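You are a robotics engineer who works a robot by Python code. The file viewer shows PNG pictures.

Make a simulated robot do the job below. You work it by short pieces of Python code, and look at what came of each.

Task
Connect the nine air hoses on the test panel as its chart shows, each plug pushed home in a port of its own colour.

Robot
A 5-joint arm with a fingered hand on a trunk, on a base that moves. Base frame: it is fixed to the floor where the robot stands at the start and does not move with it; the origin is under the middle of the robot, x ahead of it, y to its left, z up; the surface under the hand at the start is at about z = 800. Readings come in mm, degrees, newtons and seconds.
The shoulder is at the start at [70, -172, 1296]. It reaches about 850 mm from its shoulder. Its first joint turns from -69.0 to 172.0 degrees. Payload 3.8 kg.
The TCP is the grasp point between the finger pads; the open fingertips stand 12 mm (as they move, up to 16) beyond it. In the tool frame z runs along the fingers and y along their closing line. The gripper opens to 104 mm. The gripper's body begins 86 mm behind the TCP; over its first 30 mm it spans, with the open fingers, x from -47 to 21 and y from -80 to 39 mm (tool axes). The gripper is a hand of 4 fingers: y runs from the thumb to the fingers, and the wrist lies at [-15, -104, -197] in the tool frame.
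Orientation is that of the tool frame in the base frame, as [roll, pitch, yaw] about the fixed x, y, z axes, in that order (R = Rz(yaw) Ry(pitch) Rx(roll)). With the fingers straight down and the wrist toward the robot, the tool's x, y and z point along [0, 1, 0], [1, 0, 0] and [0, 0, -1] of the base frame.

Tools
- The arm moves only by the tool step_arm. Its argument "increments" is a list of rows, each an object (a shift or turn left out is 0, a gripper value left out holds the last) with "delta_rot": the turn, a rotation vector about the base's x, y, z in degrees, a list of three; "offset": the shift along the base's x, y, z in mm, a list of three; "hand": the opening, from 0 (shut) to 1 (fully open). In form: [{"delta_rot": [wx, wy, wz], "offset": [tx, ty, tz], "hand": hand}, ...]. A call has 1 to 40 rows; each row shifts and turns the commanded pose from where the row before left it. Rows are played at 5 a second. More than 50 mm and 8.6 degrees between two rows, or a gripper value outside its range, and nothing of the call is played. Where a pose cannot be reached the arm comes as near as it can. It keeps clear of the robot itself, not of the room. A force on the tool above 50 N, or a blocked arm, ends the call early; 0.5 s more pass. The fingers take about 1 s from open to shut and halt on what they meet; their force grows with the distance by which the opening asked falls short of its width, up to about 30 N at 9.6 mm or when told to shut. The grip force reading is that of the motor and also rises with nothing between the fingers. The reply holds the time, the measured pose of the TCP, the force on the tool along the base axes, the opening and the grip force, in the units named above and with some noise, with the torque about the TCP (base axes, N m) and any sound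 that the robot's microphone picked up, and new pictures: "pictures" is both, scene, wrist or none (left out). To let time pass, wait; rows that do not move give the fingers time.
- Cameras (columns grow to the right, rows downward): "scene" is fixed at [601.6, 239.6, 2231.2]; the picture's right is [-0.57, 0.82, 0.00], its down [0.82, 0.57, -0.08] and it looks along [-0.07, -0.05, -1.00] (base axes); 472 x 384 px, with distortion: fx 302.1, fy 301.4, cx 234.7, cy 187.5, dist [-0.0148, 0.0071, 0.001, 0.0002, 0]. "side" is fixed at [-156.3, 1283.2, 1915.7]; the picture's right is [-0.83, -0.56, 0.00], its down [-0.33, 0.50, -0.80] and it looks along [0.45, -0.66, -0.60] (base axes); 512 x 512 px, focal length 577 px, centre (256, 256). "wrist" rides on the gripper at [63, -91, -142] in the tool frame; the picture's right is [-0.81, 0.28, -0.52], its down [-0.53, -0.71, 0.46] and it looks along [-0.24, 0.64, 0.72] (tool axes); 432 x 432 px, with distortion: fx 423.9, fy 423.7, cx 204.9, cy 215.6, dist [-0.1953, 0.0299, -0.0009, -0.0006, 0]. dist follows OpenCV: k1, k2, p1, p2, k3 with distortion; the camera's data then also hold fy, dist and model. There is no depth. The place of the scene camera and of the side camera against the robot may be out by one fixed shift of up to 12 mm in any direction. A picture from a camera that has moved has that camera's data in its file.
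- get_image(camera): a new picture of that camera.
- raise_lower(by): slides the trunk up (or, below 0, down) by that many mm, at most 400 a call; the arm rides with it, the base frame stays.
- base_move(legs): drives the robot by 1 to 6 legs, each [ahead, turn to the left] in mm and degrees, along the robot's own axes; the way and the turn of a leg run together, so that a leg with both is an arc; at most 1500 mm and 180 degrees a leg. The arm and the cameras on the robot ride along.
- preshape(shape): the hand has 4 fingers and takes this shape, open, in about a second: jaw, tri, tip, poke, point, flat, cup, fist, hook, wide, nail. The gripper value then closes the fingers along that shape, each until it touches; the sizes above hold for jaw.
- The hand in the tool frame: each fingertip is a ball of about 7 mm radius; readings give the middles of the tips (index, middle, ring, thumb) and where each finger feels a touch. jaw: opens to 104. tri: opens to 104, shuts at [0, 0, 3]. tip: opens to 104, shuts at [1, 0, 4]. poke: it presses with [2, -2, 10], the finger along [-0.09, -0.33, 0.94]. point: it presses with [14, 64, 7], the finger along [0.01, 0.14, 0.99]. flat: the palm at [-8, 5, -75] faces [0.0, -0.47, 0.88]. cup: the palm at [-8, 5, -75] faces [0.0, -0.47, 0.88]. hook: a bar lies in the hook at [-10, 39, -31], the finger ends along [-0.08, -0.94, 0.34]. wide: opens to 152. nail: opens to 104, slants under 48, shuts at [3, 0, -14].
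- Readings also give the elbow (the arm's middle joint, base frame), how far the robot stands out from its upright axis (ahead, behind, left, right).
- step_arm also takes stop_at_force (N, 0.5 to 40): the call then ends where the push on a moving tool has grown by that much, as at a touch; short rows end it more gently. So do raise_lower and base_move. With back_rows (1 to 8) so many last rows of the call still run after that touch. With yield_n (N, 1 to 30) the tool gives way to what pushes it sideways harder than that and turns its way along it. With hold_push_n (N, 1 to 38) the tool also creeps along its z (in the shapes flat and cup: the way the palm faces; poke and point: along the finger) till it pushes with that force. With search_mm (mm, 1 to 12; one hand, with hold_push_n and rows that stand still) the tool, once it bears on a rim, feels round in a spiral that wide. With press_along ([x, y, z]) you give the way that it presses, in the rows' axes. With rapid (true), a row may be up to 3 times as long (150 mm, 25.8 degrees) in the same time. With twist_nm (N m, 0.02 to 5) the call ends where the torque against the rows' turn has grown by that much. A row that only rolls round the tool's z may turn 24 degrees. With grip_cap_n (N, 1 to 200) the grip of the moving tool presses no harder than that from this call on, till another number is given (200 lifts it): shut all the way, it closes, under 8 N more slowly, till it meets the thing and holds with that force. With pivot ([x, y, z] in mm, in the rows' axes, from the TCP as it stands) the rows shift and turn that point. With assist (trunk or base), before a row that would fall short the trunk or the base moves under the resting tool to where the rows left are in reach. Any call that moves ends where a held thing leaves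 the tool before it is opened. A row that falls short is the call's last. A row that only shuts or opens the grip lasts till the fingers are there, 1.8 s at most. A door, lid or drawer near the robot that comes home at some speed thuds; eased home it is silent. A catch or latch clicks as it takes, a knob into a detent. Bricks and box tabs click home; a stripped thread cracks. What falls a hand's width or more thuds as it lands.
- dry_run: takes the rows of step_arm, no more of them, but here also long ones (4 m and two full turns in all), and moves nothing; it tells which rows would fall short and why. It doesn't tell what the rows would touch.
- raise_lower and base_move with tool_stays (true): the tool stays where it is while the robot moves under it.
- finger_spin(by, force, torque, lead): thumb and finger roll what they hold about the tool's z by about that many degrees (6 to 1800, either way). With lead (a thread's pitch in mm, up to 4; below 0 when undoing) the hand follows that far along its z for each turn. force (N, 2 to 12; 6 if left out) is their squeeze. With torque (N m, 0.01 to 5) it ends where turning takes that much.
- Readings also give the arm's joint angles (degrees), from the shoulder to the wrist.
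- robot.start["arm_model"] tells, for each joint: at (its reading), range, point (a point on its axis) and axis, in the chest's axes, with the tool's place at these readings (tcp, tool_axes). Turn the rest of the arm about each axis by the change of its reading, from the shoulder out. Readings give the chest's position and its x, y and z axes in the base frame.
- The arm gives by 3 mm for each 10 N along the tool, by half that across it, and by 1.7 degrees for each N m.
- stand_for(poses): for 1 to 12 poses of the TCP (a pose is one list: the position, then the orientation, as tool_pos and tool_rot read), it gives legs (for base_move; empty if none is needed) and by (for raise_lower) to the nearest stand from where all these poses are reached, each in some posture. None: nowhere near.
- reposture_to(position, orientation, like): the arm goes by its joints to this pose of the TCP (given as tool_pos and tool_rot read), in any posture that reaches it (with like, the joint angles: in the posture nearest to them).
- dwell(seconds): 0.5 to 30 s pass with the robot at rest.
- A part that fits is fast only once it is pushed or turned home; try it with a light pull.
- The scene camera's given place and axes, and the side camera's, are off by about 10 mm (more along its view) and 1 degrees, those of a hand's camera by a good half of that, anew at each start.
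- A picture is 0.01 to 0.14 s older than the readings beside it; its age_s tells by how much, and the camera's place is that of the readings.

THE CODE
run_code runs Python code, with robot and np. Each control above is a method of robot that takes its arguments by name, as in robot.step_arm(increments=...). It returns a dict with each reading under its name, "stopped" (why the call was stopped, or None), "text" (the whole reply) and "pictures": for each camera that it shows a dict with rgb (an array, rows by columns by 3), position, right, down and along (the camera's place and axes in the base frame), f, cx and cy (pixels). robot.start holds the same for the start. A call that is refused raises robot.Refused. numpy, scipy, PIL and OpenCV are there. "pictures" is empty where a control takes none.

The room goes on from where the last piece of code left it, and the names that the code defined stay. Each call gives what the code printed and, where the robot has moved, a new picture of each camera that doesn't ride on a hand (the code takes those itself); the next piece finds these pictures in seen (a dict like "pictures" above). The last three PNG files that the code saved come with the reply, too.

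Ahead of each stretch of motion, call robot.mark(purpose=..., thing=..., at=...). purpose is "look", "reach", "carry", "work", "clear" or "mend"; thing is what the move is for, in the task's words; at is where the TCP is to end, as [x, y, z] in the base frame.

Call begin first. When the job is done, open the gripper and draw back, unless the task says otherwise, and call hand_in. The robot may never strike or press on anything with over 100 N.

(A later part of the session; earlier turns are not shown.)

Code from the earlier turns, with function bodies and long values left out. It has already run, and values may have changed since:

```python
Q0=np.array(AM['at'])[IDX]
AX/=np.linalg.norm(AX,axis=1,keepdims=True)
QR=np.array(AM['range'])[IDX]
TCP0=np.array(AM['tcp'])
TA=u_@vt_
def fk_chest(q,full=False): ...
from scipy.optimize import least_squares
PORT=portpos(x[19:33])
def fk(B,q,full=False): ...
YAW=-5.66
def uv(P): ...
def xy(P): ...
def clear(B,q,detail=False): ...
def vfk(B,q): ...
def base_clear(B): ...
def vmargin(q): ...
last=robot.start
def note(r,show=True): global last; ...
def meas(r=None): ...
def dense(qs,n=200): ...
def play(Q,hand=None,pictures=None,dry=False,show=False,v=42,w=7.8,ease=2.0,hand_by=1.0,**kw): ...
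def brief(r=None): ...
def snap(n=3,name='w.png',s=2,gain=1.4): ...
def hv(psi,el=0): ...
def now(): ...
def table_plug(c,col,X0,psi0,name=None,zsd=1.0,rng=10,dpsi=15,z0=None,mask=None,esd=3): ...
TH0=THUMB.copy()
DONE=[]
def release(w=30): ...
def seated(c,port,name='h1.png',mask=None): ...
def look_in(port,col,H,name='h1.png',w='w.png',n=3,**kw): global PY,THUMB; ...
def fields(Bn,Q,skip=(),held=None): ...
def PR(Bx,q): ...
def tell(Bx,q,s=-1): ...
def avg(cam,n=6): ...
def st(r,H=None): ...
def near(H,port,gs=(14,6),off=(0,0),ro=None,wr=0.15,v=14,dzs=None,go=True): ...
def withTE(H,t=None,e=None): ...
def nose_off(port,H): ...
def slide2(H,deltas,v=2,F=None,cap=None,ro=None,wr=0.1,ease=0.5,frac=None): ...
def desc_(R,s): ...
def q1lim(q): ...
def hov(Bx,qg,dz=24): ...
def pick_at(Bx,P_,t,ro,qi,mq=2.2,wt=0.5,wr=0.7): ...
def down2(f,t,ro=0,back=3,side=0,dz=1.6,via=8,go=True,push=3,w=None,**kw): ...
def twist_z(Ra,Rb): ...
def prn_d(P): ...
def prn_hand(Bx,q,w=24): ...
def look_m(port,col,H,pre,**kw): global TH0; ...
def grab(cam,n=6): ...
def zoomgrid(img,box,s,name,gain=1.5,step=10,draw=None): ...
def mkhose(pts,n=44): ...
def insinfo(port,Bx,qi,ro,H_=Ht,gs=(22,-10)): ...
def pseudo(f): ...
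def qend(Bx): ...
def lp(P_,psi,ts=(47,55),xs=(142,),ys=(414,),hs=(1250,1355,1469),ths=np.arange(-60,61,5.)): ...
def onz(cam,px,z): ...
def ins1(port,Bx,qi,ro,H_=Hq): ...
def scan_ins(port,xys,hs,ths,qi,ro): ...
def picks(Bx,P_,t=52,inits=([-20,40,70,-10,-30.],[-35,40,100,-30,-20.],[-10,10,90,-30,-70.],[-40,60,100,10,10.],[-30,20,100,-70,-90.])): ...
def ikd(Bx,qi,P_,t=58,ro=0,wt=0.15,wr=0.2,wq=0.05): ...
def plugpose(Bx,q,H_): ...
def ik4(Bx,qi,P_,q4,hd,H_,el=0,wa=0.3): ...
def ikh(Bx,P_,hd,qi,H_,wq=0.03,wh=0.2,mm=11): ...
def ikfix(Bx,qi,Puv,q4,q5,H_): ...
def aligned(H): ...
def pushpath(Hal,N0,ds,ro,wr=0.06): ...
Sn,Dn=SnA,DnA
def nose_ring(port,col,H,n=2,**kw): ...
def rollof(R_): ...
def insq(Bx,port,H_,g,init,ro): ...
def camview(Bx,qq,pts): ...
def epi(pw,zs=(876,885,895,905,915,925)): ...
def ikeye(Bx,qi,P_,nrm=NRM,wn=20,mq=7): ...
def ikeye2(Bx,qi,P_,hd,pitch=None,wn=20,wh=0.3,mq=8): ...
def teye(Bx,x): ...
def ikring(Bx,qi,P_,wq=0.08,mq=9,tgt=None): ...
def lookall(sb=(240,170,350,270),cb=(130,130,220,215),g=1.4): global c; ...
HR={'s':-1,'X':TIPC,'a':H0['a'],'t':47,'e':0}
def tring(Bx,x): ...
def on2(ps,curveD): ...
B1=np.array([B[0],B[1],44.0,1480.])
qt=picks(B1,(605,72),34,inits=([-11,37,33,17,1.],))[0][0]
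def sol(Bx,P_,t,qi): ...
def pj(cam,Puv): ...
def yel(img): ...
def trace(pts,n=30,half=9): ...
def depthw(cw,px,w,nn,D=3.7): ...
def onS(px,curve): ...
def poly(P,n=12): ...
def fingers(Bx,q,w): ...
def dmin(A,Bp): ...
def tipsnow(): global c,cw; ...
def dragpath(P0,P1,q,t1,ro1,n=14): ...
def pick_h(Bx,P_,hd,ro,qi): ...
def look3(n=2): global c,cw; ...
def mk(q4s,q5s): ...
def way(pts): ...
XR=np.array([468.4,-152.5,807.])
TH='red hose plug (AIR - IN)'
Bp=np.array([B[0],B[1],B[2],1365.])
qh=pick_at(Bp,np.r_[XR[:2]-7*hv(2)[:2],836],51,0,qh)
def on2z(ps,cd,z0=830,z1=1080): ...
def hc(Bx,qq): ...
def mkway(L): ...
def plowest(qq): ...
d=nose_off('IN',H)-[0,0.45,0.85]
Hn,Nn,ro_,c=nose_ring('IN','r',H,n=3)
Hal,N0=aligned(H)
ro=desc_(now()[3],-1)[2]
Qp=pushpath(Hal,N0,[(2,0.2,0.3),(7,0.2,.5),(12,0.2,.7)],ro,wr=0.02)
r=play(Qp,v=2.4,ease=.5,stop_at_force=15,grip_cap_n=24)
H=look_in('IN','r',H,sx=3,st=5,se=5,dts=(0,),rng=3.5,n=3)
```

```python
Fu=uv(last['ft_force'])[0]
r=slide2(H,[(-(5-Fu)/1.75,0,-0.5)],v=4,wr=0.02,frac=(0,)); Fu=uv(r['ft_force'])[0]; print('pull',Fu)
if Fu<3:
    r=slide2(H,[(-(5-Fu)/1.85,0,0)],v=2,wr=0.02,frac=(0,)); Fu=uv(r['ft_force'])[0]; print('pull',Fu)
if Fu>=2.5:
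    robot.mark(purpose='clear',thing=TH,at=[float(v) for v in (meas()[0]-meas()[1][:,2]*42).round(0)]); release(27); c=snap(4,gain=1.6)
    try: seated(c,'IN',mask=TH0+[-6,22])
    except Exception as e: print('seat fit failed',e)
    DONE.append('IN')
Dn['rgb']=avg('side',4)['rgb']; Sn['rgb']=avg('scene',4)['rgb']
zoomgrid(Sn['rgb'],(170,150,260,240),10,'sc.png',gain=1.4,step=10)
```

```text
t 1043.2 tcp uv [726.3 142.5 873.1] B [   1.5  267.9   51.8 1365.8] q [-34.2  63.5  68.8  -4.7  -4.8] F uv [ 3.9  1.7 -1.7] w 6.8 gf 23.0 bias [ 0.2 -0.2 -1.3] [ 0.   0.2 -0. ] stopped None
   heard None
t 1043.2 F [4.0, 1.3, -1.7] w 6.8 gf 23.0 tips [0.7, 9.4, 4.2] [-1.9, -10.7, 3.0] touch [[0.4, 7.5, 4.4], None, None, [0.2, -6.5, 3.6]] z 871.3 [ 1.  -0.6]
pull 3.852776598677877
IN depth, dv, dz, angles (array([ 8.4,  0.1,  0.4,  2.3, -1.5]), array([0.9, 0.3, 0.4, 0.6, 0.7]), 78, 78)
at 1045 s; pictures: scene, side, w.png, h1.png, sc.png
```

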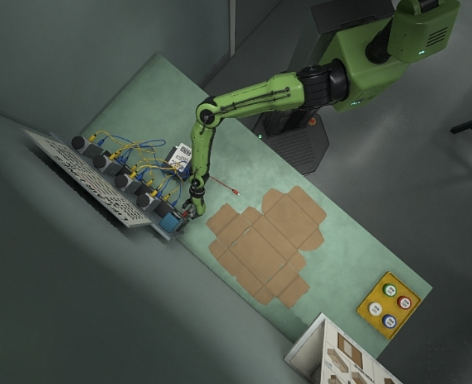

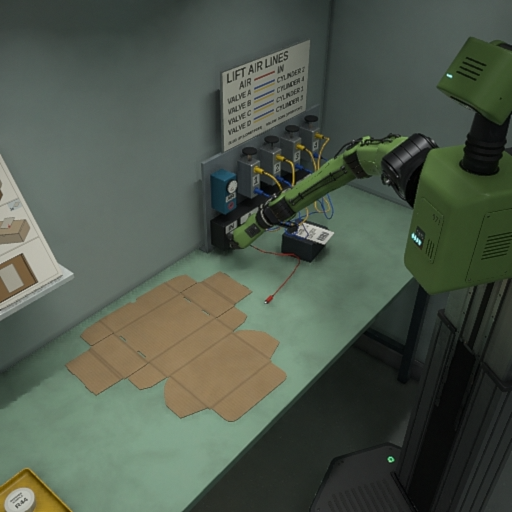

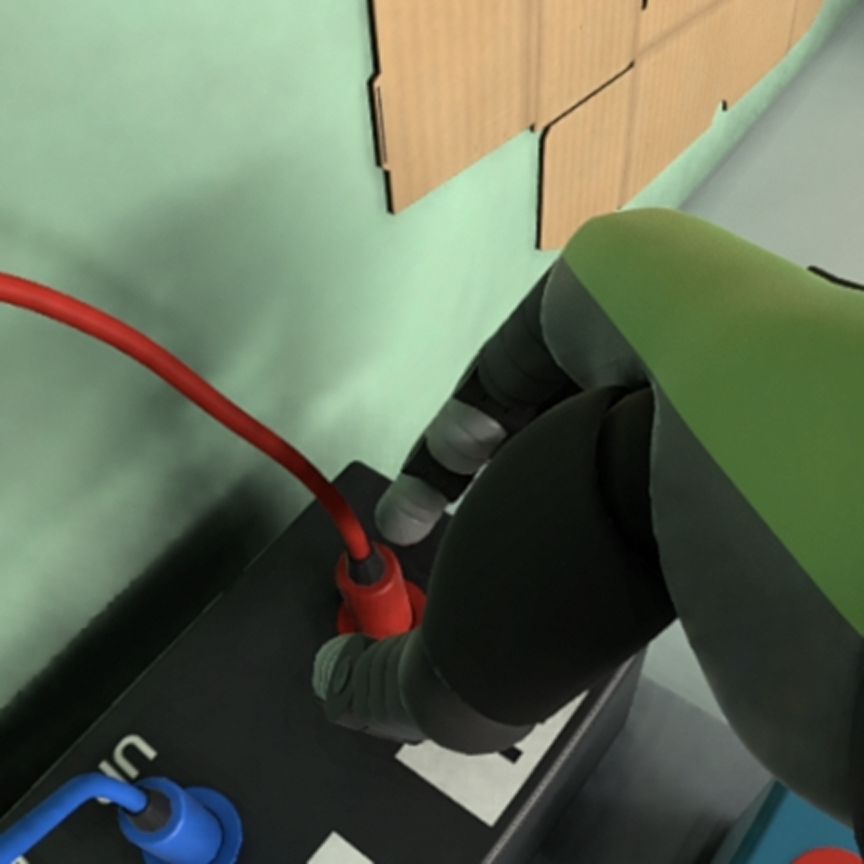

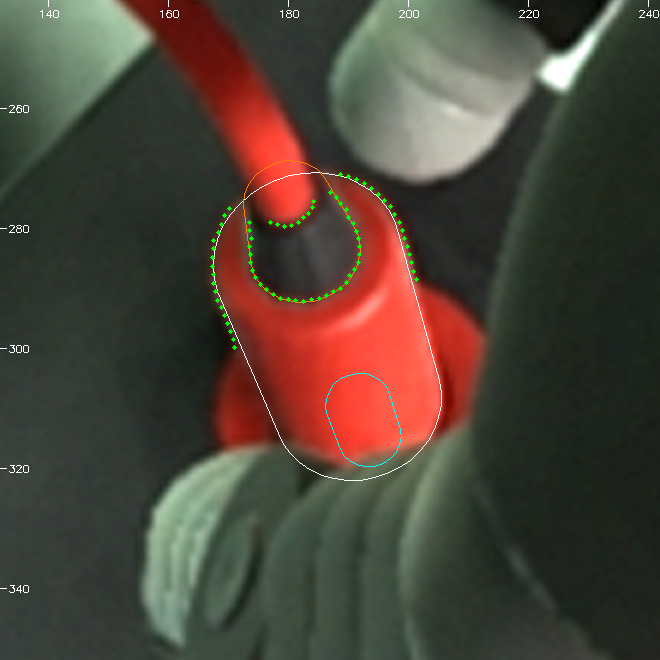

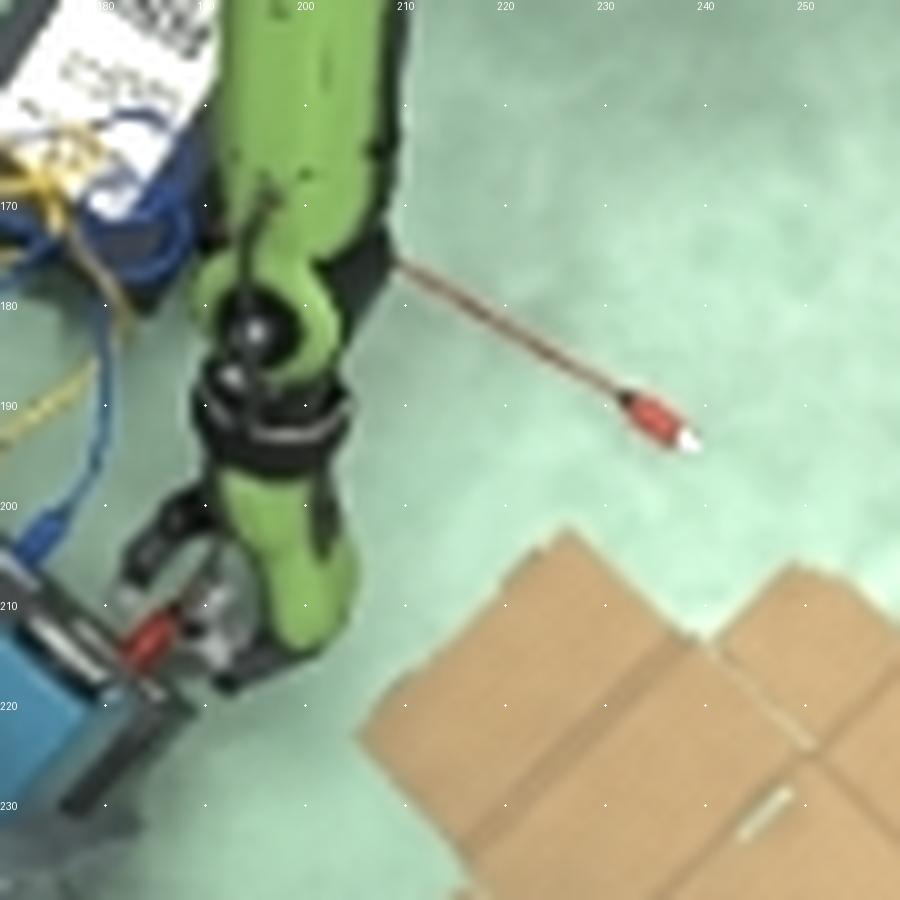

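```python
B,q,pin,R,bias=now()
a_,b_=onz(Sn,(232.2,189.4),807),onz(Sn,(238.3,193.6),807); XT=onz(Sn,(234.9,191.3),807); print(XT.round(1),np.degrees(np.arctan2(*(b_-a_)[[1,0]])),onz(Sn,(209,175.5),802).round(0),onz(Dn,(268.5,298.5),807).round(0))
print(QR)
for dx in (0,-80,80):
  for th in (52,62,72,82,92):
    s='fwd %d th %d bc'%(dx,th)
    for h in (1260,1300,1340,1380):
        Bx=np.array([B[0]+dx*np.cos(np.radians(52)),B[1]+dx*np.sin(np.radians(52)),th,h])
        if h==1260: s+=' %.0f '%base_clear(Bx[None])[0]
        qq=pick_at(Bx,np.array([XT[0],XT[1]-3,808.5]),51,0,np.array([-50,55,55,65,-28.])); p_,R_=PR(Bx,qq); d=desc_(R_,-1)
        s+='| h%d hd %.0f t %.0f ro %.0f e %.0f vm %.0f q %s '%(h,d[0]-YAW,d[1],d[2],np.linalg.norm(uv(p_)-[XT[0],XT[1]-3,808.5]),vmargin(qq[None])[0],qq.round(0).astype(int).tolist())
    print(s)
```

```text
[505.7 239.6 807. ] 96.56776435589933 [530.  98. 802.] [506. 243. 807.]
[[ -66.  170.]
 [ -23.  147.]
 [   2.  144.]
 [-115.  115.]
 [-172.  172.]]
fwd 0 th 52 bc 164 | h1260 hd 66 t 51 ro 0 e 0 vm 8 q [-58, 75, 76, 59, -28] | h1300 hd 50 t 51 ro -0 e 0 vm 13 q [-53, 64, 79, 46, -26] | h1340 hd 37 t 51 ro 0 e 0 vm 18 q [-48, 53, 79, 36, -25] | h1380 hd 26 t 51 ro -0 e 0 vm 24 q [-42, 44, 75, 30, -27] 
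fwd 0 th 62 bc 147 | h1260 hd 73 t 56 ro 3 e 0 vm 7 q [-59, 66, 61, 77, -35] | h1300 hd 64 t 51 ro -0 e 0 vm 8 q [-58, 62, 65, 64, -31] | h1340 hd 51 t 51 ro 0 e 0 vm 14 q [-52, 53, 64, 56, -29] | h1380 hd 41 t 51 ro 0 e 0 vm 20 q [-46, 46, 61, 50, -29] 
fwd 0 th 72 bc 133 | h1260 hd 77 t 59 ro 4 e 0 vm 7 q [-59, 57, 47, 91, -39] | h1300 hd 70 t 53 ro 1 e 0 vm 7 q [-59, 55, 51, 78, -36] | h1340 hd 60 t 51 ro 0 e 0 vm 12 q [-54, 49, 50, 71, -33] | h1380 hd 50 t 51 ro 0 e 0 vm 19 q [-47, 43, 44, 67, -32] 
fwd 0 th 82 bc 123 | h1260 hd 79 t 57 ro 3 e 0 vm 7 q [-59, 49, 33, 100, -42] | h1300 hd 73 t 52 ro 0 e 0 vm 7 q [-59, 47, 37, 89, -39] | h1340 hd 64 t 51 ro 0 e 0 vm 14 q [-52, 42, 32, 85, -36] | h1380 hd 54 t 51 ro -0 e 0 vm 19 q [-42, 37, 21, 84, -33] 
fwd 0 th 92 bc 97 | h1260 hd 80 t 53 ro 1 e 0 vm 7 q [-59, 42, 19, 106, -42] | h1300 hd 71 t 51 ro -0 e 0 vm 11 q [-52, 38, 13, 102, -38] | h1340 hd 63 t 48 ro -2 e 0 vm 7 q [-47, 35, 9, 96, -34] | h1380 hd 57 t 44 ro -4 e 0 vm 7 q [-44, 33, 9, 88, -31] 
fwd -80 th 52 bc 207 | h1260 hd 51 t 51 ro 0 e 0 vm 18 q [-48, 72, 83, 40, -17] | h1300 hd 35 t 51 ro -0 e 0 vm 23 q [-43, 60, 86, 25, -17] | h1340 hd 22 t 51 ro -0 e 0 vm 29 q [-37, 49, 85, 15, -20] | h1380 hd 14 t 51 ro -0 e 0 vm 35 q [-31, 40, 79, 12, -24] 
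fwd -80 th 62 bc 190 | h1260 hd 69 t 51 ro -0 e 0 vm 12 q [-54, 72, 67, 64, -24] | h1300 hd 56 t 51 ro 0 e 0 vm 16 q [-50, 63, 69, 53, -22] | h1340 hd 44 t 51 ro -0 e 0 vm 21 q [-45, 54, 68, 43, -22] | h1380 hd 33 t 51 ro -0 e 0 vm 27 q [-39, 46, 65, 37, -23] 
fwd -80 th 72 bc 176 | h1260 hd 78 t 51 ro 0 e 0 vm 7 q [-59, 67, 53, 78, -30] | h1300 hd 67 t 51 ro -0 e 0 vm 13 q [-53, 60, 53, 70, -27] | h1340 hd 56 t 51 ro 0 e 0 vm 18 q [-48, 53, 52, 63, -26] | h1380 hd 46 t 51 ro -0 e 0 vm 25 q [-41, 46, 48, 57, -25] 
fwd -80 th 82 bc 166 | h1260 hd 82 t 51 ro 0 e 0 vm 7 q [-59, 58, 39, 90, -34] | h1300 hd 72 t 51 ro 0 e 0 vm 13 q [-53, 53, 37, 84, -31] | h1340 hd 62 t 51 ro -0 e 0 vm 19 q [-47, 47, 33, 79, -29] | h1380 hd 52 t 51 ro -0 e 0 vm 24 q [-39, 42, 26, 76, -27] 
fwd -80 th 92 bc 140 | h1260 hd 81 t 51 ro 0 e 0 vm 11 q [-55, 49, 20, 102, -34] | h1300 hd 70 t 51 ro 0 e 0 vm 10 q [-47, 44, 12, 99, -31] | h1340 hd 62 t 49 ro -1 e 0 vm 7 q [-42, 40, 9, 92, -28] | h1380 hd 54 t 45 ro -3 e 0 vm 7 q [-38, 38, 9, 83, -25] 
fwd 80 th 52 bc 121 | h1260 hd 64 t 61 ro 5 e 0 vm 7 q [-59, 63, 67, 76, -39] | h1300 hd 56 t 54 ro 2 e 0 vm 7 q [-59, 60, 71, 62, -35] | h1340 hd 44 t 51 ro -0 e 0 vm 11 q [-55, 53, 73, 51, -32] | h1380 hd 33 t 51 ro -0 e 0 vm 17 q [-49, 45, 69, 45, -32] 
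fwd 80 th 62 bc 104 | h1260 hd 69 t 64 ro 6 e 0 vm 7 q [-59, 55, 52, 90, -43] | h1300 hd 62 t 58 ro 3 e 0 vm 7 q [-59, 52, 56, 78, -40] | h1340 hd 54 t 51 ro 0 e 0 vm 8 q [-58, 50, 60, 65, -36] | h1380 hd 44 t 51 ro -0 e 0 vm 14 q [-52, 43, 55, 61, -35] 
fwd 80 th 72 bc 90 | h1260 hd 72 t 64 ro 5 e 0 vm 7 q [-59, 47, 39, 101, -46] | h1300 hd 66 t 58 ro 3 e 0 vm 7 q [-59, 45, 43, 89, -43] | h1340 hd 60 t 51 ro -0 e 0 vm 7 q [-59, 44, 47, 77, -39] | h1380 hd 50 t 51 ro -0 e 0 vm 15 q [-51, 38, 39, 75, -37] 
fwd 80 th 82 bc 80 | h1260 hd 74 t 60 ro 4 e 0 vm 7 q [-59, 40, 25, 108, -47] | h1300 hd 69 t 54 ro 1 e 0 vm 7 q [-59, 39, 30, 97, -44] | h1340 hd 62 t 51 ro 0 e 0 vm 12 q [-54, 36, 27, 91, -41] | h1380 hd 51 t 50 ro -0 e 0 vm 7 q [-42, 31, 9, 93, -37] 
fwd 80 th 92 bc 54 | h1260 hd 79 t 59 ro -7 e 1 vm 6 q [-60, 33, 15, 109, -58] | h1300 hd 68 t 50 ro -0 e 0 vm 7 q [-54, 31, 9, 106, -43] | h1340 hd 63 t 46 ro -3 e 0 vm 7 q [-51, 29, 9, 98, -39] | h1380 hd 57 t 41 ro -5 e 0 vm 7 q [-48, 28, 9, 89, -35]
at 1045 s; pictures: none, as the robot has not moved
```

```python
pseudo(fields); pseudo(clear)
def pick2(Bx,P_,t,ro,qi,m=4.0,hd=None,wh=0.2):
    def res_(x):
        p,R=PR(Bx,x); d=desc_(R,-1); return np.r_[(uv(p)-P_)*3,(d[1]-t)*.5,(d[2]-ro)*.9,0 if hd is None else (d[0]-YAW-hd)*wh,np.maximum(0,q1lim(x)+2.2-x[1])*10,np.maximum(0,m-np.minimum(x-QR[:,0],QR[:,1]-x))*5]
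    return least_squares(res_,qi).x
PT=np.array([505.8,238,808.5])
for th in (52,60,68,76):
    for h in (1200,1230,1260,1290):
        Bx=np.array([B[0],B[1],th,h])
        qq=pick2(Bx,PT,52,0,np.array([-55,70,60,70,-30.])); p_,R_=PR(Bx,qq); d=desc_(R_,-1); pf,Rf=fk(Bx,qq)[:2]
        print(th,h,'hd %.0f t %.0f ro %.0f e %.0f vm %.0f'%(d[0]-YAW,d[1],d[2],np.linalg.norm(uv(p_)-PT),vmargin(qq[None])[0]),qq.round(0),clear(Bx,qq,True),[round(float(v[0])) for v in fields(Bx[None],qq[None])[:3]],hc(Bx,qq),'wrist',uv(pf+Rf@np.array([-15,-104,-197.])).round(0))
```

```text
-- fields
vfk Bn, Q ()2 unpack_seque =>p, R =>pts len Q ()1 =>N np vstack HANDPTS build_list (0, 18, 3, 9) list_extend build_list (0, -18, 3, 9) list_extend build_list build_list held jif_false build_list held 'X' subscr held 'a' subscr 17 * + list_extend 5 list_append build_list build_list jump_forward build_list + ()1 =>HP len HP ()1 =>n
p None None build_slice None build_tuple subscr np einsum 'nij,kj->nki' R, HP None None build_slice None 3 build_slice build_tuple subscr ()3 + =>Hs, pts None None build_slice 1 build_tuple subscr pts None None build_slice 2 build_tuple subscr pts None None build_slice 3 build_tuple subscr =>wr, el =>sh
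np stack (0, 0.5, 0.75, 1) get_iter f swap build_list swap get_iter for_iter =>f, sh el, sh - f * + list_append jump_backwar end_for swap =>f (0.25, 0.5, 0.75, 1) get_iter f swap build_list swap get_iter for_iter =>f, el wr, el - f * + list_append jump_backwar end_for swap =>f + 1 ()2 =>A np r_ HP None None build_slice 3 build_tuple subscr 62 52 52 56 48 48 48 50 build_tuple subscr =>rad
np concatenate Hs, A build_list 1 ()2 reshape -1 3 ()2 =>W uv W ()1 =>P np full len P ()1 1000000000.0 ()2 =>d
BOX items ()0 get_iter for_iter unpack_seque =>k unpack_seque =>lo =>hi np minimum d sdbox P lo hi ()3 ()2 =>d jump_backwar end_for
d reshape N -1 ()2 rad - =>d HOSES items ()0 get_iter k v swap build_list swap get_iter for_iter unpack_seque =>k =>v k skip contains_op jif_true jump_backwar v list_append jump_backwar end_for swap =>v =>k DONE get_iter k g swap build_list swap get_iter for_iter =>k k skip contains_op jif_true jump_backwar np array (5, 15, 25, 35, 45) get_iter g swap build_list swap get_iter for_iter =>g gap k g ()2 list_append jump_backwar end_for swap =>g ()1 list_append jump_backwar end_for swap =>g =>k + =>ob
ob jif_false np minimum cKDTree np vstack ob ()1 ()1 query W 150 ('distance_upper_bound ()2 0 subscr 150 ()2 reshape N -1 ()2 rad - 3 - min 1 ()1 jump_forward np full N 99.0 ()2 =>dn
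d None None build_slice None n build_slice build_tuple subscr min 1 ()1 d None None build_slice n None build_slice build_tuple subscr min 1 ()1 dn uv p, R PIN @ + ()1 R build_tuple return_value
swap
swap =>f reraise
swap
swap =>f reraise
swap
swap =>v =>k reraise
swap
swap =>g reraise
swap
swap =>g =>k reraise
-- clear
spheres B, q ()2 =>S uv S None None build_slice None 3 build_slice build_tuple subscr ()1 =>P len HANDPTS ()1 =>n build_map =>out
BOX items ()0 get_iter for_iter unpack_seque =>k unpack_seque =>lo, hi
sdbox P, lo hi ()3 S None None build_slice 3 build_tuple subscr - =>d, d None n slice min ()0 out, k '_hand' + store_subscr d, n None slice min ()0 out, k '_arm' + store_subscr jump_backwar
end_for
detail jif_false out items ()0 get_iter k v swap build_map swap get_iter for_iter unpack_seque =>k, v v 60 bool(<) jif_true jump_backwar k round v ()1 map_add jump_backwar end_for swap =>v =>k return_value
min min <code object <genexpr> make_functio out items ()0 get_iter ()0 ()1 min <code object <genexpr> make_functio out items ()0 get_iter ()0 ()1 20 - ()2 return_value
swap
swap =>v =>k reraise
Traceback (most recent call last):
  File "code780", line 5, in pick2
    return least_squares(res_,qi).x
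           ~~~~~~~~~~~~~^^^^^^^^^
  File "code780", line 4, in res_
    p,R=PR(Bx,x); d=desc_(R,-1); return np.r_[(uv(p)-P_)*3,(d[1]-t)*.5,(d[2]-ro)*.9,0 if hd is None else (d[0]-YAW-hd)*wh,np.maximum(0,q1lim(x)+2.2-x[1])*10,np.maximum(0,m-np.minimum(x-QR[:,0],QR[:,1]-x))*5]
        ~~^^^^^^
  File "code147", line 2, in PR
    p,R=fk(Bx,q)[:2]; return p+R@PIN,R
        ~~^^^^^^
  File "code3", line 13, in fk_chest
    pts.append(R@PT[i]+p);axs.append(R@AX[i])
               ~^~~~~~
ValueError: matmul: Input operand 1 does not have enough dimensions (has 0, gufunc core with signature (n?,k),(k,m?)->(n?,m?) requires 1)
at 1045 s; pictures: none, as the robot has not moved
```

```python
pseudo(fk_chest); pseudo(vfk); pseudo(fk)
am=robot.start['arm_model']; print(type(am)); print(am)
print(AX)
import gc
cands=[(k,v) for k,v in globals().items() if isinstance(v,(np.ndarray,list)) and np.shape(v)[:1] in ((5,),(7,)) and k not in ('q','qq')] if False else None
for k,v in list(globals().items()):
    try:
        if isinstance(v,(np.ndarray,list)) and np.array(v,dtype=float).shape in ((5,3),(7,3)): print(k,type(v),np.round(np.array(v,dtype=float),2).tolist())
    except Exception: pass
```

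```text
-- fk_chest
np eye 3 ()1 =>R np zeros 3 ()1 =>p build_list =>pts build_list =>axs
range 5 ()1 get_iter for_iter =>i
pts append R PT i subscr @ p + ()1 axs append R AX i subscr @ ()1
rodr AX i subscr np radians q, i subscr Q0 i subscr - ()1 ()2 =>Ri, p R PT i subscr Ri PT i subscr @ - @ + =>p, R Ri @ =>R jump_backwar
end_for
full jif_false R TCP0 @ p + R TA @ np array pts ()1 np array axs ()1 build_tuple return_value
R TCP0 @ p + R TA @ build_tuple return_value
-- vfk
len q ()1 =>N vrot ZAX np radians B None None build_slice 2 build_tuple subscr ()1 ()2 =>R, B None None build_slice build_list (0, 1, 3) list_extend build_tuple subscr astype float ()1 =>p build_list =>pts
range 5 ()1 get_iter for_iter =>i
pts append R PT i subscr @ p + ()1 vrot AX i subscr np radians q None None build_slice i build_tuple subscr Q0 i subscr - ()1 ()2 =>Ri, p mv R PT i subscr Ri PT i subscr @ - ()2 + =>p, R Ri @ =>R jump_backwar
end_for
R TCP0 @ p + R TA @ np stack pts 1 ()2 build_tuple return_value
-- fk
Rz B 2 subscr ()1 =>Rb np array B 0 subscr B 1 subscr B 3 subscr build_list ()1 =>o fk_chest q True ()2 unpack_seque =>p, R =>pts, axs
full jif_false Rb, p @ o + Rb, R @ pts, Rb T @ o + axs, Rb T @ build_tuple return_value
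Rb, p @ o + Rb, R @ build_tuple return_value
<class 'dict'>
{'at': [3.26, -0.94, 0.0, 142.94, 0.0, -109.2, -0.48], 'range': [[-66.0, 170.0], [-23.0, 147.0], [0.0, 0.0], [2.0, 144.0], [0.0, 0.0], [-115.0, 115.0], [-172.0, 172.0]], 'point': [[70.0, -100.3, 0.1], [70.0, -169.4, 0.1], [75.8, -167.8, -101.6], [118.9, -163.9, -337.2], [194.0, -164.8, -278.3], [301.2, -167.3, -118.1], [334.3, -166.5, -162.0]], 'axis': [[0.0, -1.0, 0.0001], [-0.9984, 0.0, -0.0569], [0.0, 0.0, 0.0], [0.0009, -0.9999, -0.0162], [0.0, 0.0, 0.0], [0.0009, -0.9999, -0.0162], [0.6019, 0.0135, -0.7985]], 'slides': [False, False, False, False, False, False, False], 'tcp': [405.6, -149.3, -315.2], 'tool_axes': [[-0.0077, 0.9999, 0.0111], [1.0, 0.0077, 0.0002], [0.0001, 0.0111, -0.9999]]}
[[ 0.   -1.    0.  ]
 [-1.    0.   -0.06]
 [ 0.   -1.   -0.02]
 [ 0.   -1.   -0.02]
 [ 0.6   0.01 -0.8 ]]
AX <class 'numpy.ndarray'> [[0.0, -1.0, 0.0], [-1.0, 0.0, -0.06], [0.0, -1.0, -0.02], [0.0, -1.0, -0.02], [0.6, 0.01, -0.8]]
pts <class 'list'> [[461.03, -149.44, 812.36], [459.0, -125.0, 812.5], [455.0, -90.0, 812.5], [452.0, -50.0, 812.5], [450.0, -14.0, 812.5]]
grid <class 'list'> [[95.8, 266.3, 1340.0], [95.8, 266.3, 1380.0], [95.8, 266.3, 1420.0], [95.8, 266.3, 1450.0], [95.8, 266.3, 1480.0]]
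PTS <class 'list'> [[627.0, 30.0, 870.0], [598.0, 15.0, 885.0], [570.0, -65.0, 888.0], [621.0, -65.0, 877.0], [718.0, -107.0, 850.0]]
at 1045 s; pictures: none, as the robot has not moved
```

```python
idx=[0,1,3,5,6]
print(np.abs(AX-np.array(am['axis'])[idx]).max(),np.abs(np.array(Q0)-np.array(am['at'])[idx]).max(),np.abs(TCP0-np.array(am['tcp'])).max(),np.abs(TA-np.array(am['tool_axes'])).max(),np.abs(TA-np.array(am['tool_axes']).T).max())
PT=np.array(am['point'],float)[idx]
print(tell(B1,qt),'(was [605 72 808])')
print(uv(PR(Bp,qh)[0]).round(2),'(target',np.r_[XR[:2]-7*hv(2)[:2],836].round(2),')')
print(now())
```

```text
3.1625336543994464e-05 0.0 0.0 0.010999711944962475 3.837772597237166e-05
[605.  72. 808.] q [-11.  36.  36.  13.   3.] hd/t/roll [-40.9  34.   -0. ] {'table_hand': 21, 'printer_hand': 11, 'label_hand': 56} [0, 70, 18] (was [605 72 808])
[ 461.4  -152.74  836.  ] (target [ 461.4  -152.74  836.  ] )
(array([   0.2 ,  267.2 ,   51.83, 1366.7 ]), array([-34.3,  63.5,  69. ,  -4.9,  -4.7]), array([736.76,  68.61, 872.68]), array([[-0.64,  0.16,  0.75],
       [-0.2 ,  0.91, -0.36],
       [-0.74, -0.38, -0.55]]), array([-0.03,  0.14, -1.31]))
at 1045 s; pictures: none, as the robot has not moved
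```

```python
TW=np.array([505.8,238,808.5])
for th in (52,60,68,76):
    for h in (1200,1230,1260,1290):
        Bx=np.array([B[0],B[1],th,h])
        qq=pick2(Bx,TW,52,0,np.array([-55,70,60,70,-30.])); p_,R_=PR(Bx,qq); d=desc_(R_,-1); pf,Rf=fk(Bx,qq)[:2]
        print(th,h,'hd %.0f t %.0f ro %.0f e %.0f vm %.0f'%(d[0]-YAW,d[1],d[2],np.linalg.norm(uv(p_)-TW),vmargin(qq[None])[0]),qq.round(0),clear(Bx,qq,True),[round(float(v[0])) for v in fields(Bx[None],qq[None])[:3]],hc(Bx,qq),'wrist',uv(pf+Rf@np.array([-15,-104,-197.])).round(0))
```

```text
52 1200 hd 85 t 56 ro 1 e 0 vm 4 [-62.  85.  70.  79. -36.] {'table_hand': 13, 'printer_hand': 24, 'printer_arm': 15} [0, 17, -13] {'y5': 61, 'b5': 53, 'b3': 52, 'y2': 89} wrist [599.  71. 930.]
52 1230 hd 78 t 52 ro -0 e 0 vm 4 [-62.  82.  74.  69. -32.] {'table_hand': 14, 'printer_hand': 18, 'printer_arm': 27} [0, 29, -9] {'y5': 67, 'b5': 56, 'b3': 45, 'y2': 83} wrist [576.  71. 944.]
52 1260 hd 66 t 52 ro 0 e 0 vm 8 [-58.  74.  76.  59. -29.] {'table_hand': 14, 'printer_hand': 10, 'printer_arm': 22, 'label_hand': 52, 'label_arm': 46} [0, 24, -2] {'y5': 97, 'b5': 77, 'b3': 40, 'y2': 96} wrist [539.  60. 944.]
52 1290 hd 54 t 52 ro -0 e 0 vm 12 [-54.  66.  78.  50. -27.] {'table_hand': 14, 'printer_hand': 19, 'printer_arm': 22, 'label_hand': 51, 'label_arm': 41} [0, 24, 18] {'y5': 120, 'b5': 106, 'b3': 57, 'y2': 122} wrist [503.  57. 944.]
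60 1200 hd 87 t 62 ro 3 e 0 vm 4 [-62.  75.  60.  90. -42.] {'table_hand': -4, 'table_arm': 58, 'printer_hand': 24, 'printer_arm': -7} [-4, -5, -17] {'y5': 66, 'b5': 63, 'b3': 48, 'y2': 92} wrist [606.  62. 910.]
60 1230 hd 81 t 58 ro 2 e 0 vm 4 [-62.  73.  63.  81. -38.] {'table_hand': 11, 'printer_hand': 18, 'printer_arm': 6, 'label_arm': 60} [0, 8, -23] {'y5': 70, 'b5': 59, 'b3': 48, 'y2': 90} wrist [588.  62. 926.]
60 1260 hd 75 t 53 ro 0 e 0 vm 4 [-62.  71.  66.  71. -35.] {'table_hand': 14, 'printer_hand': 15, 'printer_arm': 23, 'label_arm': 60} [0, 25, -12] {'y5': 74, 'b5': 61, 'b3': 43, 'y2': 85} wrist [568.  66. 942.]
60 1290 hd 65 t 52 ro 0 e 0 vm 8 [-58.  65.  68.  64. -32.] {'table_hand': 14, 'printer_hand': 9, 'printer_arm': 22, 'label_hand': 52, 'label_arm': 46} [0, 24, -1] {'y5': 99, 'b5': 78, 'b3': 40, 'y2': 98} wrist [537.  59. 944.]
68 1200 hd 89 t 66 ro 3 e 0 vm 4 [-62.  66.  49. 100. -45.] {'table_hand': -14, 'table_arm': 46, 'printer_hand': 26, 'printer_arm': -17} [-14, -15, -23] {'y5': 62, 'b5': 60, 'b3': 47, 'y2': 90} wrist [611.  59. 898.]
68 1230 hd 84 t 61 ro 2 e 0 vm 4 [-62.  65.  52.  92. -43.] {'table_hand': 0, 'printer_hand': 20, 'printer_arm': -5, 'label_arm': 58} [0, -3, -24] {'y5': 70, 'b5': 63, 'b3': 46, 'y2': 93} wrist [595.  59. 914.]
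68 1260 hd 78 t 56 ro 1 e 0 vm 4 [-62.  63.  55.  83. -39.] {'table_hand': 13, 'printer_hand': 16, 'printer_arm': 11, 'label_arm': 56} [0, 13, -23] {'y5': 73, 'b5': 61, 'b3': 49, 'y2': 88} wrist [578.  62. 931.]
68 1290 hd 72 t 52 ro 0 e 0 vm 5 [-61.  60.  58.  74. -36.] {'table_hand': 14, 'printer_hand': 13, 'printer_arm': 24, 'label_hand': 59, 'label_arm': 55} [0, 26, -8] {'y5': 82, 'b5': 66, 'b3': 39, 'y2': 88} wrist [558.  64. 944.]
76 1200 hd 89 t 66 ro 4 e 0 vm 4 [-62.  58.  39. 108. -48.] {'table_hand': -16, 'table_arm': 44, 'printer_hand': 27, 'printer_arm': -18} [-16, -16, -24] {'y5': 61, 'b5': 59, 'b3': 48, 'y2': 90} wrist [613.  59. 896.]
76 1230 hd 85 t 62 ro 3 e 0 vm 4 [-62.  57.  41. 100. -45.] {'table_hand': -2, 'printer_hand': 21, 'printer_arm': -6} [-2, -4, -21] {'y5': 68, 'b5': 63, 'b3': 46, 'y2': 92} wrist [599.  60. 912.]
76 1260 hd 80 t 57 ro 1 e 0 vm 4 [-62.  56.  45.  92. -42.] {'table_hand': 13, 'printer_hand': 17, 'printer_arm': 9, 'label_arm': 59} [0, 11, -23] {'y5': 70, 'b5': 59, 'b3': 49, 'y2': 88} wrist [584.  63. 928.]
76 1290 hd 75 t 52 ro -0 e 0 vm 4 [-62.  54.  48.  83. -39.] {'table_hand': 14, 'printer_hand': 15, 'printer_arm': 25} [0, 27, -10] {'y5': 73, 'b5': 60, 'b3': 42, 'y2': 84} wrist [569.  68. 944.]
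at 1045 s; pictures: none, as the robot has not moved
```

```python
B,q,pin,R,bias=now()
Bt=B.copy(); Bt[3]=1238
qT=pick2(Bt,TW,51.5,0,np.array([-60,80,75,66,-31.]),m=5); print(tell(Bt,qT),vmargin(qT[None]),prn_hand(Bt,qT,26),hc(Bt,qT),'bc',base_clear(Bt[None]))
p0=uv(pin); zt=uv(R[:,2]); d0=desc_(R,-1)
qa=ikfix(B,q,p0-zt*42+[0,4,0],q[3]+2,q[4]-1,HR); print(tell(B,qa))
qb=ikfix(B,qa,(610,195,935),32,-16,HR); print(tell(B,qb))
Qr=dense([q,qa,qb,qT],200)
for qq in Qr[::20]: print(tell(B,qq),hc(B,qq),'vm %.0f'%vmargin(qq[None])[0])
print(tell(B,qT))
for h in (1340,1310,1280,1266): Bx=B.copy(); Bx[3]=h; print(h,tell(Bx,qT),hc(Bx,qT))
print('arm pts',[uv(p_).round(0) for p_ in fk(Bt,qT,True)[2]])
r=play(Qr,v=36,dry=True)
```

```text
[506. 238. 808.] q [-61.  81.  75.  66. -31.] hd/t/roll [68.9 51.5  0. ] {'table_hand': 15, 'printer_hand': 15, 'printer_arm': 27} [0, 29, -8] [5.29] [(24, 6), (64, 6), (49, 6)] {'y5': 74, 'b5': 61, 'b3': 41, 'y2': 84} bc [164.54]
[694. 157. 896.] q [-54.  80.  80.  -3.  -6.] hd/t/roll [ 15.2  45.7 -36.5] {} [35, 112, 24]
[625. 208. 899.] q [-64.  91.  75.  32. -16.] hd/t/roll [ 55.4  33.  -24.3] {} [83, 85, 49]
[726. 141. 873.] q [-34.  64.  69.  -5.  -5.] hd/t/roll [-10.1  53.6 -22.5] {'manifold_hand': 20, 'air_hand': 51} [7, 109, 6] {'y5': 62, 'b5': 51, 'b3': 32, 'y2': 72} vm 32
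[717. 149. 885.] q [-40.  69.  74.  -5.  -5.] hd/t/roll [ -2.9  52.5 -26.7] {'manifold_hand': 36, 'air_hand': 52} [17, 111, 12] {'y5': 57, 'b5': 67, 'b3': 39, 'y2': 71} vm 26
[705. 157. 891.] q [-46.  73.  77.  -4.  -5.] hd/t/roll [  4.3  50.3 -30.5] {'manifold_hand': 52} [27, 114, 19] {'y5': 51, 'b5': 78, 'b3': 47, 'y2': 73} vm 20
[696. 159. 894.] q [-51.  77.  80.  -4.  -5.] hd/t/roll [ 11.1  47.5 -34.1] {'manifold_hand': 60} [34, 114, 23] {'y5': 47, 'b5': 85, 'b3': 53, 'y2': 71} vm 15
[693. 157. 897.] q [-55.  81.  80.  -2.  -6.] hd/t/roll [ 17.5  44.6 -37.5] {} [35, 110, 24] {'y5': 41, 'b5': 87, 'b3': 56, 'y2': 64} vm 11
[683. 167. 897.] q [-59.  86.  79.   6.  -8.] hd/t/roll [ 30.2  39.1 -37.2] {} [43, 100, 30] {'y5': 40, 'b5': 96, 'b3': 57, 'y2': 54} vm 7
[658. 187. 895.] q [-62.  89.  77.  19. -12.] hd/t/roll [ 45.   33.9 -31.9] {} [65, 90, 45] {'y5': 45, 'b5': 113, 'b3': 57, 'y2': 47} vm 4
[624. 208. 899.] q [-64.  91.  75.  32. -16.] hd/t/roll [ 55.5  33.  -24.2] {} [83, 85, 49] {'y5': 51, 'b5': 120, 'b3': 58, 'y2': 49} vm 2
[587. 222. 906.] q [-64.  90.  75.  43. -20.] hd/t/roll [ 61.6  36.  -16.1] {} [93, 87, 48] {'y5': 48, 'b5': 115, 'b3': 57, 'y2': 54} vm 2
[545. 230. 918.] q [-63.  86.  75.  55. -25.] hd/t/roll [65.9 42.1 -7.6] {} [105, 99, 41] {'y5': 41, 'b5': 106, 'b3': 52, 'y2': 62} vm 3
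[506. 238. 937.] q [-61.  81.  75.  66. -31.] hd/t/roll [68.9 51.5  0. ] {} [89, 120, 47]
1340 [506. 238. 910.] q [-61.  81.  75.  66. -31.] hd/t/roll [68.9 51.5  0. ] {} [64, 120, 30] {'y5': 54, 'b5': 80, 'b3': 30, 'y2': 72}
1310 [506. 238. 880.] q [-61.  81.  75.  66. -31.] hd/t/roll [68.9 51.5  0. ] {'printer_hand': 38} [38, 96, 16] {'y5': 60, 'b5': 63, 'b3': 16, 'y2': 69}
1280 [506. 238. 850.] q [-61.  81.  75.  66. -31.] hd/t/roll [68.9 51.5  0. ] {'table_hand': 57, 'printer_hand': 19} [19, 67, 12] {'y5': 60, 'b5': 54, 'b3': 16, 'y2': 71}
1266 [506. 238. 836.] q [-61.  81.  75.  66. -31.] hd/t/roll [68.9 51.5  0. ] {'table_hand': 43, 'printer_hand': 15, 'printer_arm': 52} [15, 54, 10] {'y5': 63, 'b5': 54, 'b3': 22, 'y2': 74}
arm pts [array([  96.,  271., 1238.]), array([ 154.,  234., 1238.]), array([ 419.,   26., 1185.]), array([567.,  68., 946.]), array([544., 110., 918.])]
15 rows; every row is in reach
at 1045 s; pictures: scene, side
```

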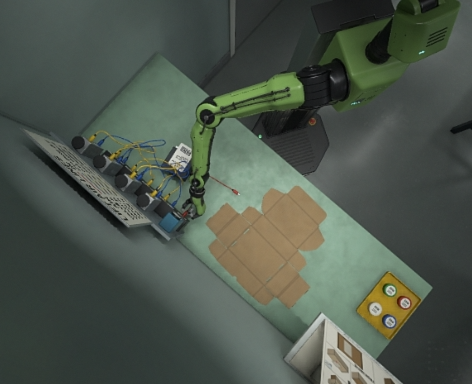

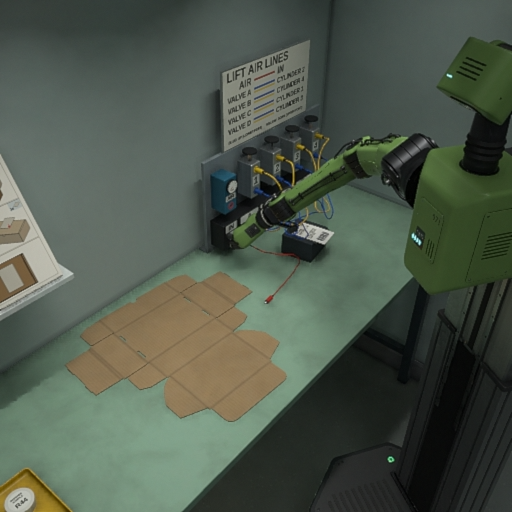

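```python
qa=np.array([-43.,70.5,75,1,-7]); qb=np.array([-52.5,77,75,31,-18])
Qr=dense([q,qa,qb,qT],200)
def plugd(qq,w=27):
    p_,R_=fk(B,qq)[:2]; seg=np.linspace(PORT['IN'],PORT['IN']-hv(YAW)*36,10); out=[]
    for tp in ([0,w/2+7,3.8],[0,-w/2-8,2.3]): out.append(round(np.linalg.norm(seg-(p_+R_@np.array(tp)),axis=1).min()-6.8-8))
    return out
for qq in list(Qr[:40:6])+list(Qr[40::20]): print(tell(B,qq),hc(B,qq),'vm %.0f'%vmargin(qq[None])[0],plugd(qq))
r=play(Qr,v=36,dry=True)
```

```text
[726. 141. 873.] q [-34.  64.  69.  -5.  -5.] hd/t/roll [-10.1  53.6 -22.5] {'manifold_hand': 20, 'air_hand': 51} [7, 109, 6] {'y5': 62, 'b5': 51, 'b3': 32, 'y2': 72} vm 32 [5, 8]
[725. 143. 876.] q [-35.  64.  70.  -5.  -5.] hd/t/roll [ -8.7  53.5 -23.2] {'manifold_hand': 23, 'air_hand': 51} [9, 110, 7] {'y5': 62, 'b5': 55, 'b3': 33, 'y2': 72} vm 31 [7, 7]
[723. 147. 878.] q [-37.  65.  71.  -4.  -5.] hd/t/roll [ -7.   53.3 -23.7] {'manifold_hand': 27, 'air_hand': 51} [11, 110, 7] {'y5': 64, 'b5': 59, 'b3': 35, 'y2': 73} vm 29 [11, 7]
[720. 151. 880.] q [-38.  66.  72.  -4.  -5.] hd/t/roll [ -5.1  53.  -24.2] {'manifold_hand': 33, 'air_hand': 52} [14, 111, 7] {'y5': 63, 'b5': 64, 'b3': 37, 'y2': 73} vm 28 [15, 7]
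[717. 156. 882.] q [-39.  67.  73.  -3.  -5.] hd/t/roll [ -3.1  52.6 -24.6] {'manifold_hand': 37, 'air_hand': 54} [17, 111, 8] {'y5': 62, 'b5': 68, 'b3': 38, 'y2': 74} vm 27 [19, 7]
[714. 160. 883.] q [-40.  68.  74.  -2.  -6.] hd/t/roll [ -1.1  52.2 -25. ] {'manifold_hand': 42, 'air_hand': 57} [19, 112, 10] {'y5': 61, 'b5': 73, 'b3': 40, 'y2': 74} vm 26 [24, 9]
[711. 164. 885.] q [-41.  69.  74.  -2.  -6.] hd/t/roll [  0.9  51.8 -25.3] {'manifold_hand': 46} [22, 112, 12] {'y5': 60, 'b5': 76, 'b3': 41, 'y2': 74} vm 25 [27, 10]
[709. 165. 885.] q [-41.  69.  75.  -1.  -6.] hd/t/roll [  2.3  51.5 -25.6] {'manifold_hand': 49} [24, 113, 13] {'y5': 58, 'b5': 78, 'b3': 41, 'y2': 74} vm 25 [29, 11]
[701. 169. 887.] q [-44.  71.  75.   3.  -8.] hd/t/roll [  8.5  49.9 -26.8] {'manifold_hand': 55} [30, 112, 17] {'y5': 49, 'b5': 82, 'b3': 39, 'y2': 67} vm 22 [33, 14]
[686. 181. 888.] q [-47.  73.  75.  10. -10.] hd/t/roll [ 17.7  47.9 -26. ] {} [42, 110, 25] {'y5': 42, 'b5': 88, 'b3': 38, 'y2': 62} vm 19 [50, 24]
[662. 199. 889.] q [-50.  75.  75.  20. -14.] hd/t/roll [ 28.3  46.1 -23.2] {} [64, 110, 38] {'y5': 39, 'b5': 89, 'b3': 38, 'y2': 59} vm 16 [79, 48]
[633. 215. 893.] q [-52.  77.  75.  29. -17.] hd/t/roll [ 38.2  45.2 -19.3] {} [79, 110, 38] {'y5': 38, 'b5': 90, 'b3': 39, 'y2': 60} vm 14 [111, 76]
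[603. 225. 898.] q [-54.  78.  75.  38. -21.] hd/t/roll [ 46.7  45.1 -15.1] {} [85, 112, 38] {'y5': 38, 'b5': 91, 'b3': 40, 'y2': 61} vm 12 [142, 105]
[571. 233. 907.] q [-57.  79.  75.  47. -24.] hd/t/roll [ 54.7  46.1 -10.4] {} [88, 114, 40] {'y5': 40, 'b5': 93, 'b3': 42, 'y2': 64} vm 9 [174, 135]
[538. 237. 920.] q [-59.  80.  75.  56. -27.] hd/t/roll [62.1 48.3 -5.2] {} [88, 116, 43] {'y5': 43, 'b5': 95, 'b3': 45, 'y2': 70} vm 7 [207, 168]
13 rows; every row is in reach
at 1045 s; pictures: scene, side
```

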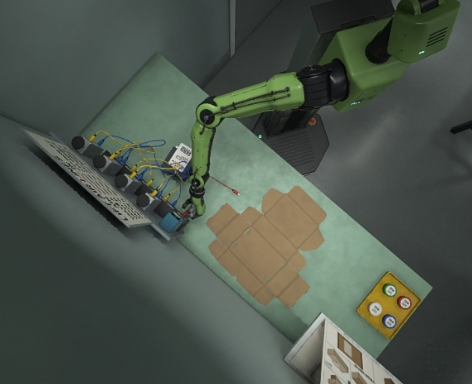

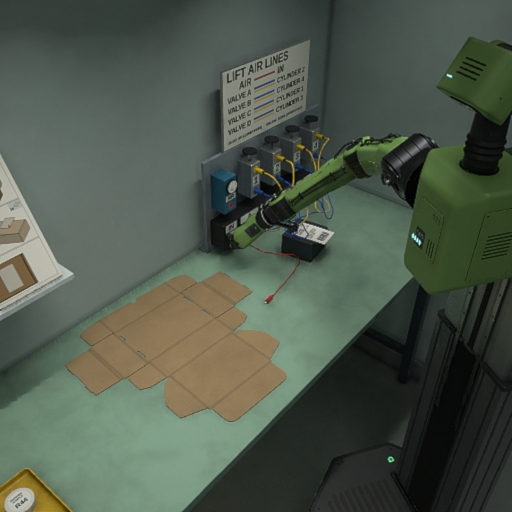

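```python
robot.mark(purpose='reach',thing=TH,at=[round(float(x)) for x in xy(TW)])
r=play(Qr,v=32,grip_cap_n=200); brief()
r=note(robot.raise_lower(by=round(1266-float(now()[0][3]),1)),False); print(r['stopped']); brief()
c=snap(4,gain=1.4,name='w.png')
f=table_plug(c,'r',xy([506,241,807]),94+YAW,'h1.png',mask=TH0+[-6,22],esd=3,rng=10,dpsi=15)
Dn['rgb']=avg('side',3)['rgb']
zoomgrid(Dn['rgb'],(215,190,375,320),6,'sd.png',gain=1.6,step=10)
```

```text
t 1048.1 tcp uv [503.3 237.1 939.4] B [   0.1  267.3   51.8 1366.8] q [-60.8  80.7  74.9  65.6 -31. ] F uv [-0.3  0.1 -0.4] w 28.0 gf 0.0 bias [-0.   0.7 -0.8] [-0.1 -0.1  0.1] stopped None
None
t 1049.8 tcp uv [503.2 236.6 838.9] B [  -1.4  267.1   51.8 1265.2] q [-60.7  80.8  74.9  65.4 -30.9] F uv [-0.5  0.2  0.6] w 28.0 gf 0.1 bias [-0.  -0.2  0.3] [-0.  0.  0.] stopped None
on bench [506.8  242.41 808.39] [90.51 -1.18] sd [0.29 1.85 0.8  0.25 0.35] 119 130 0.36
at 1050 s; pictures: scene, side, w.png, h1.png, sd.png
```

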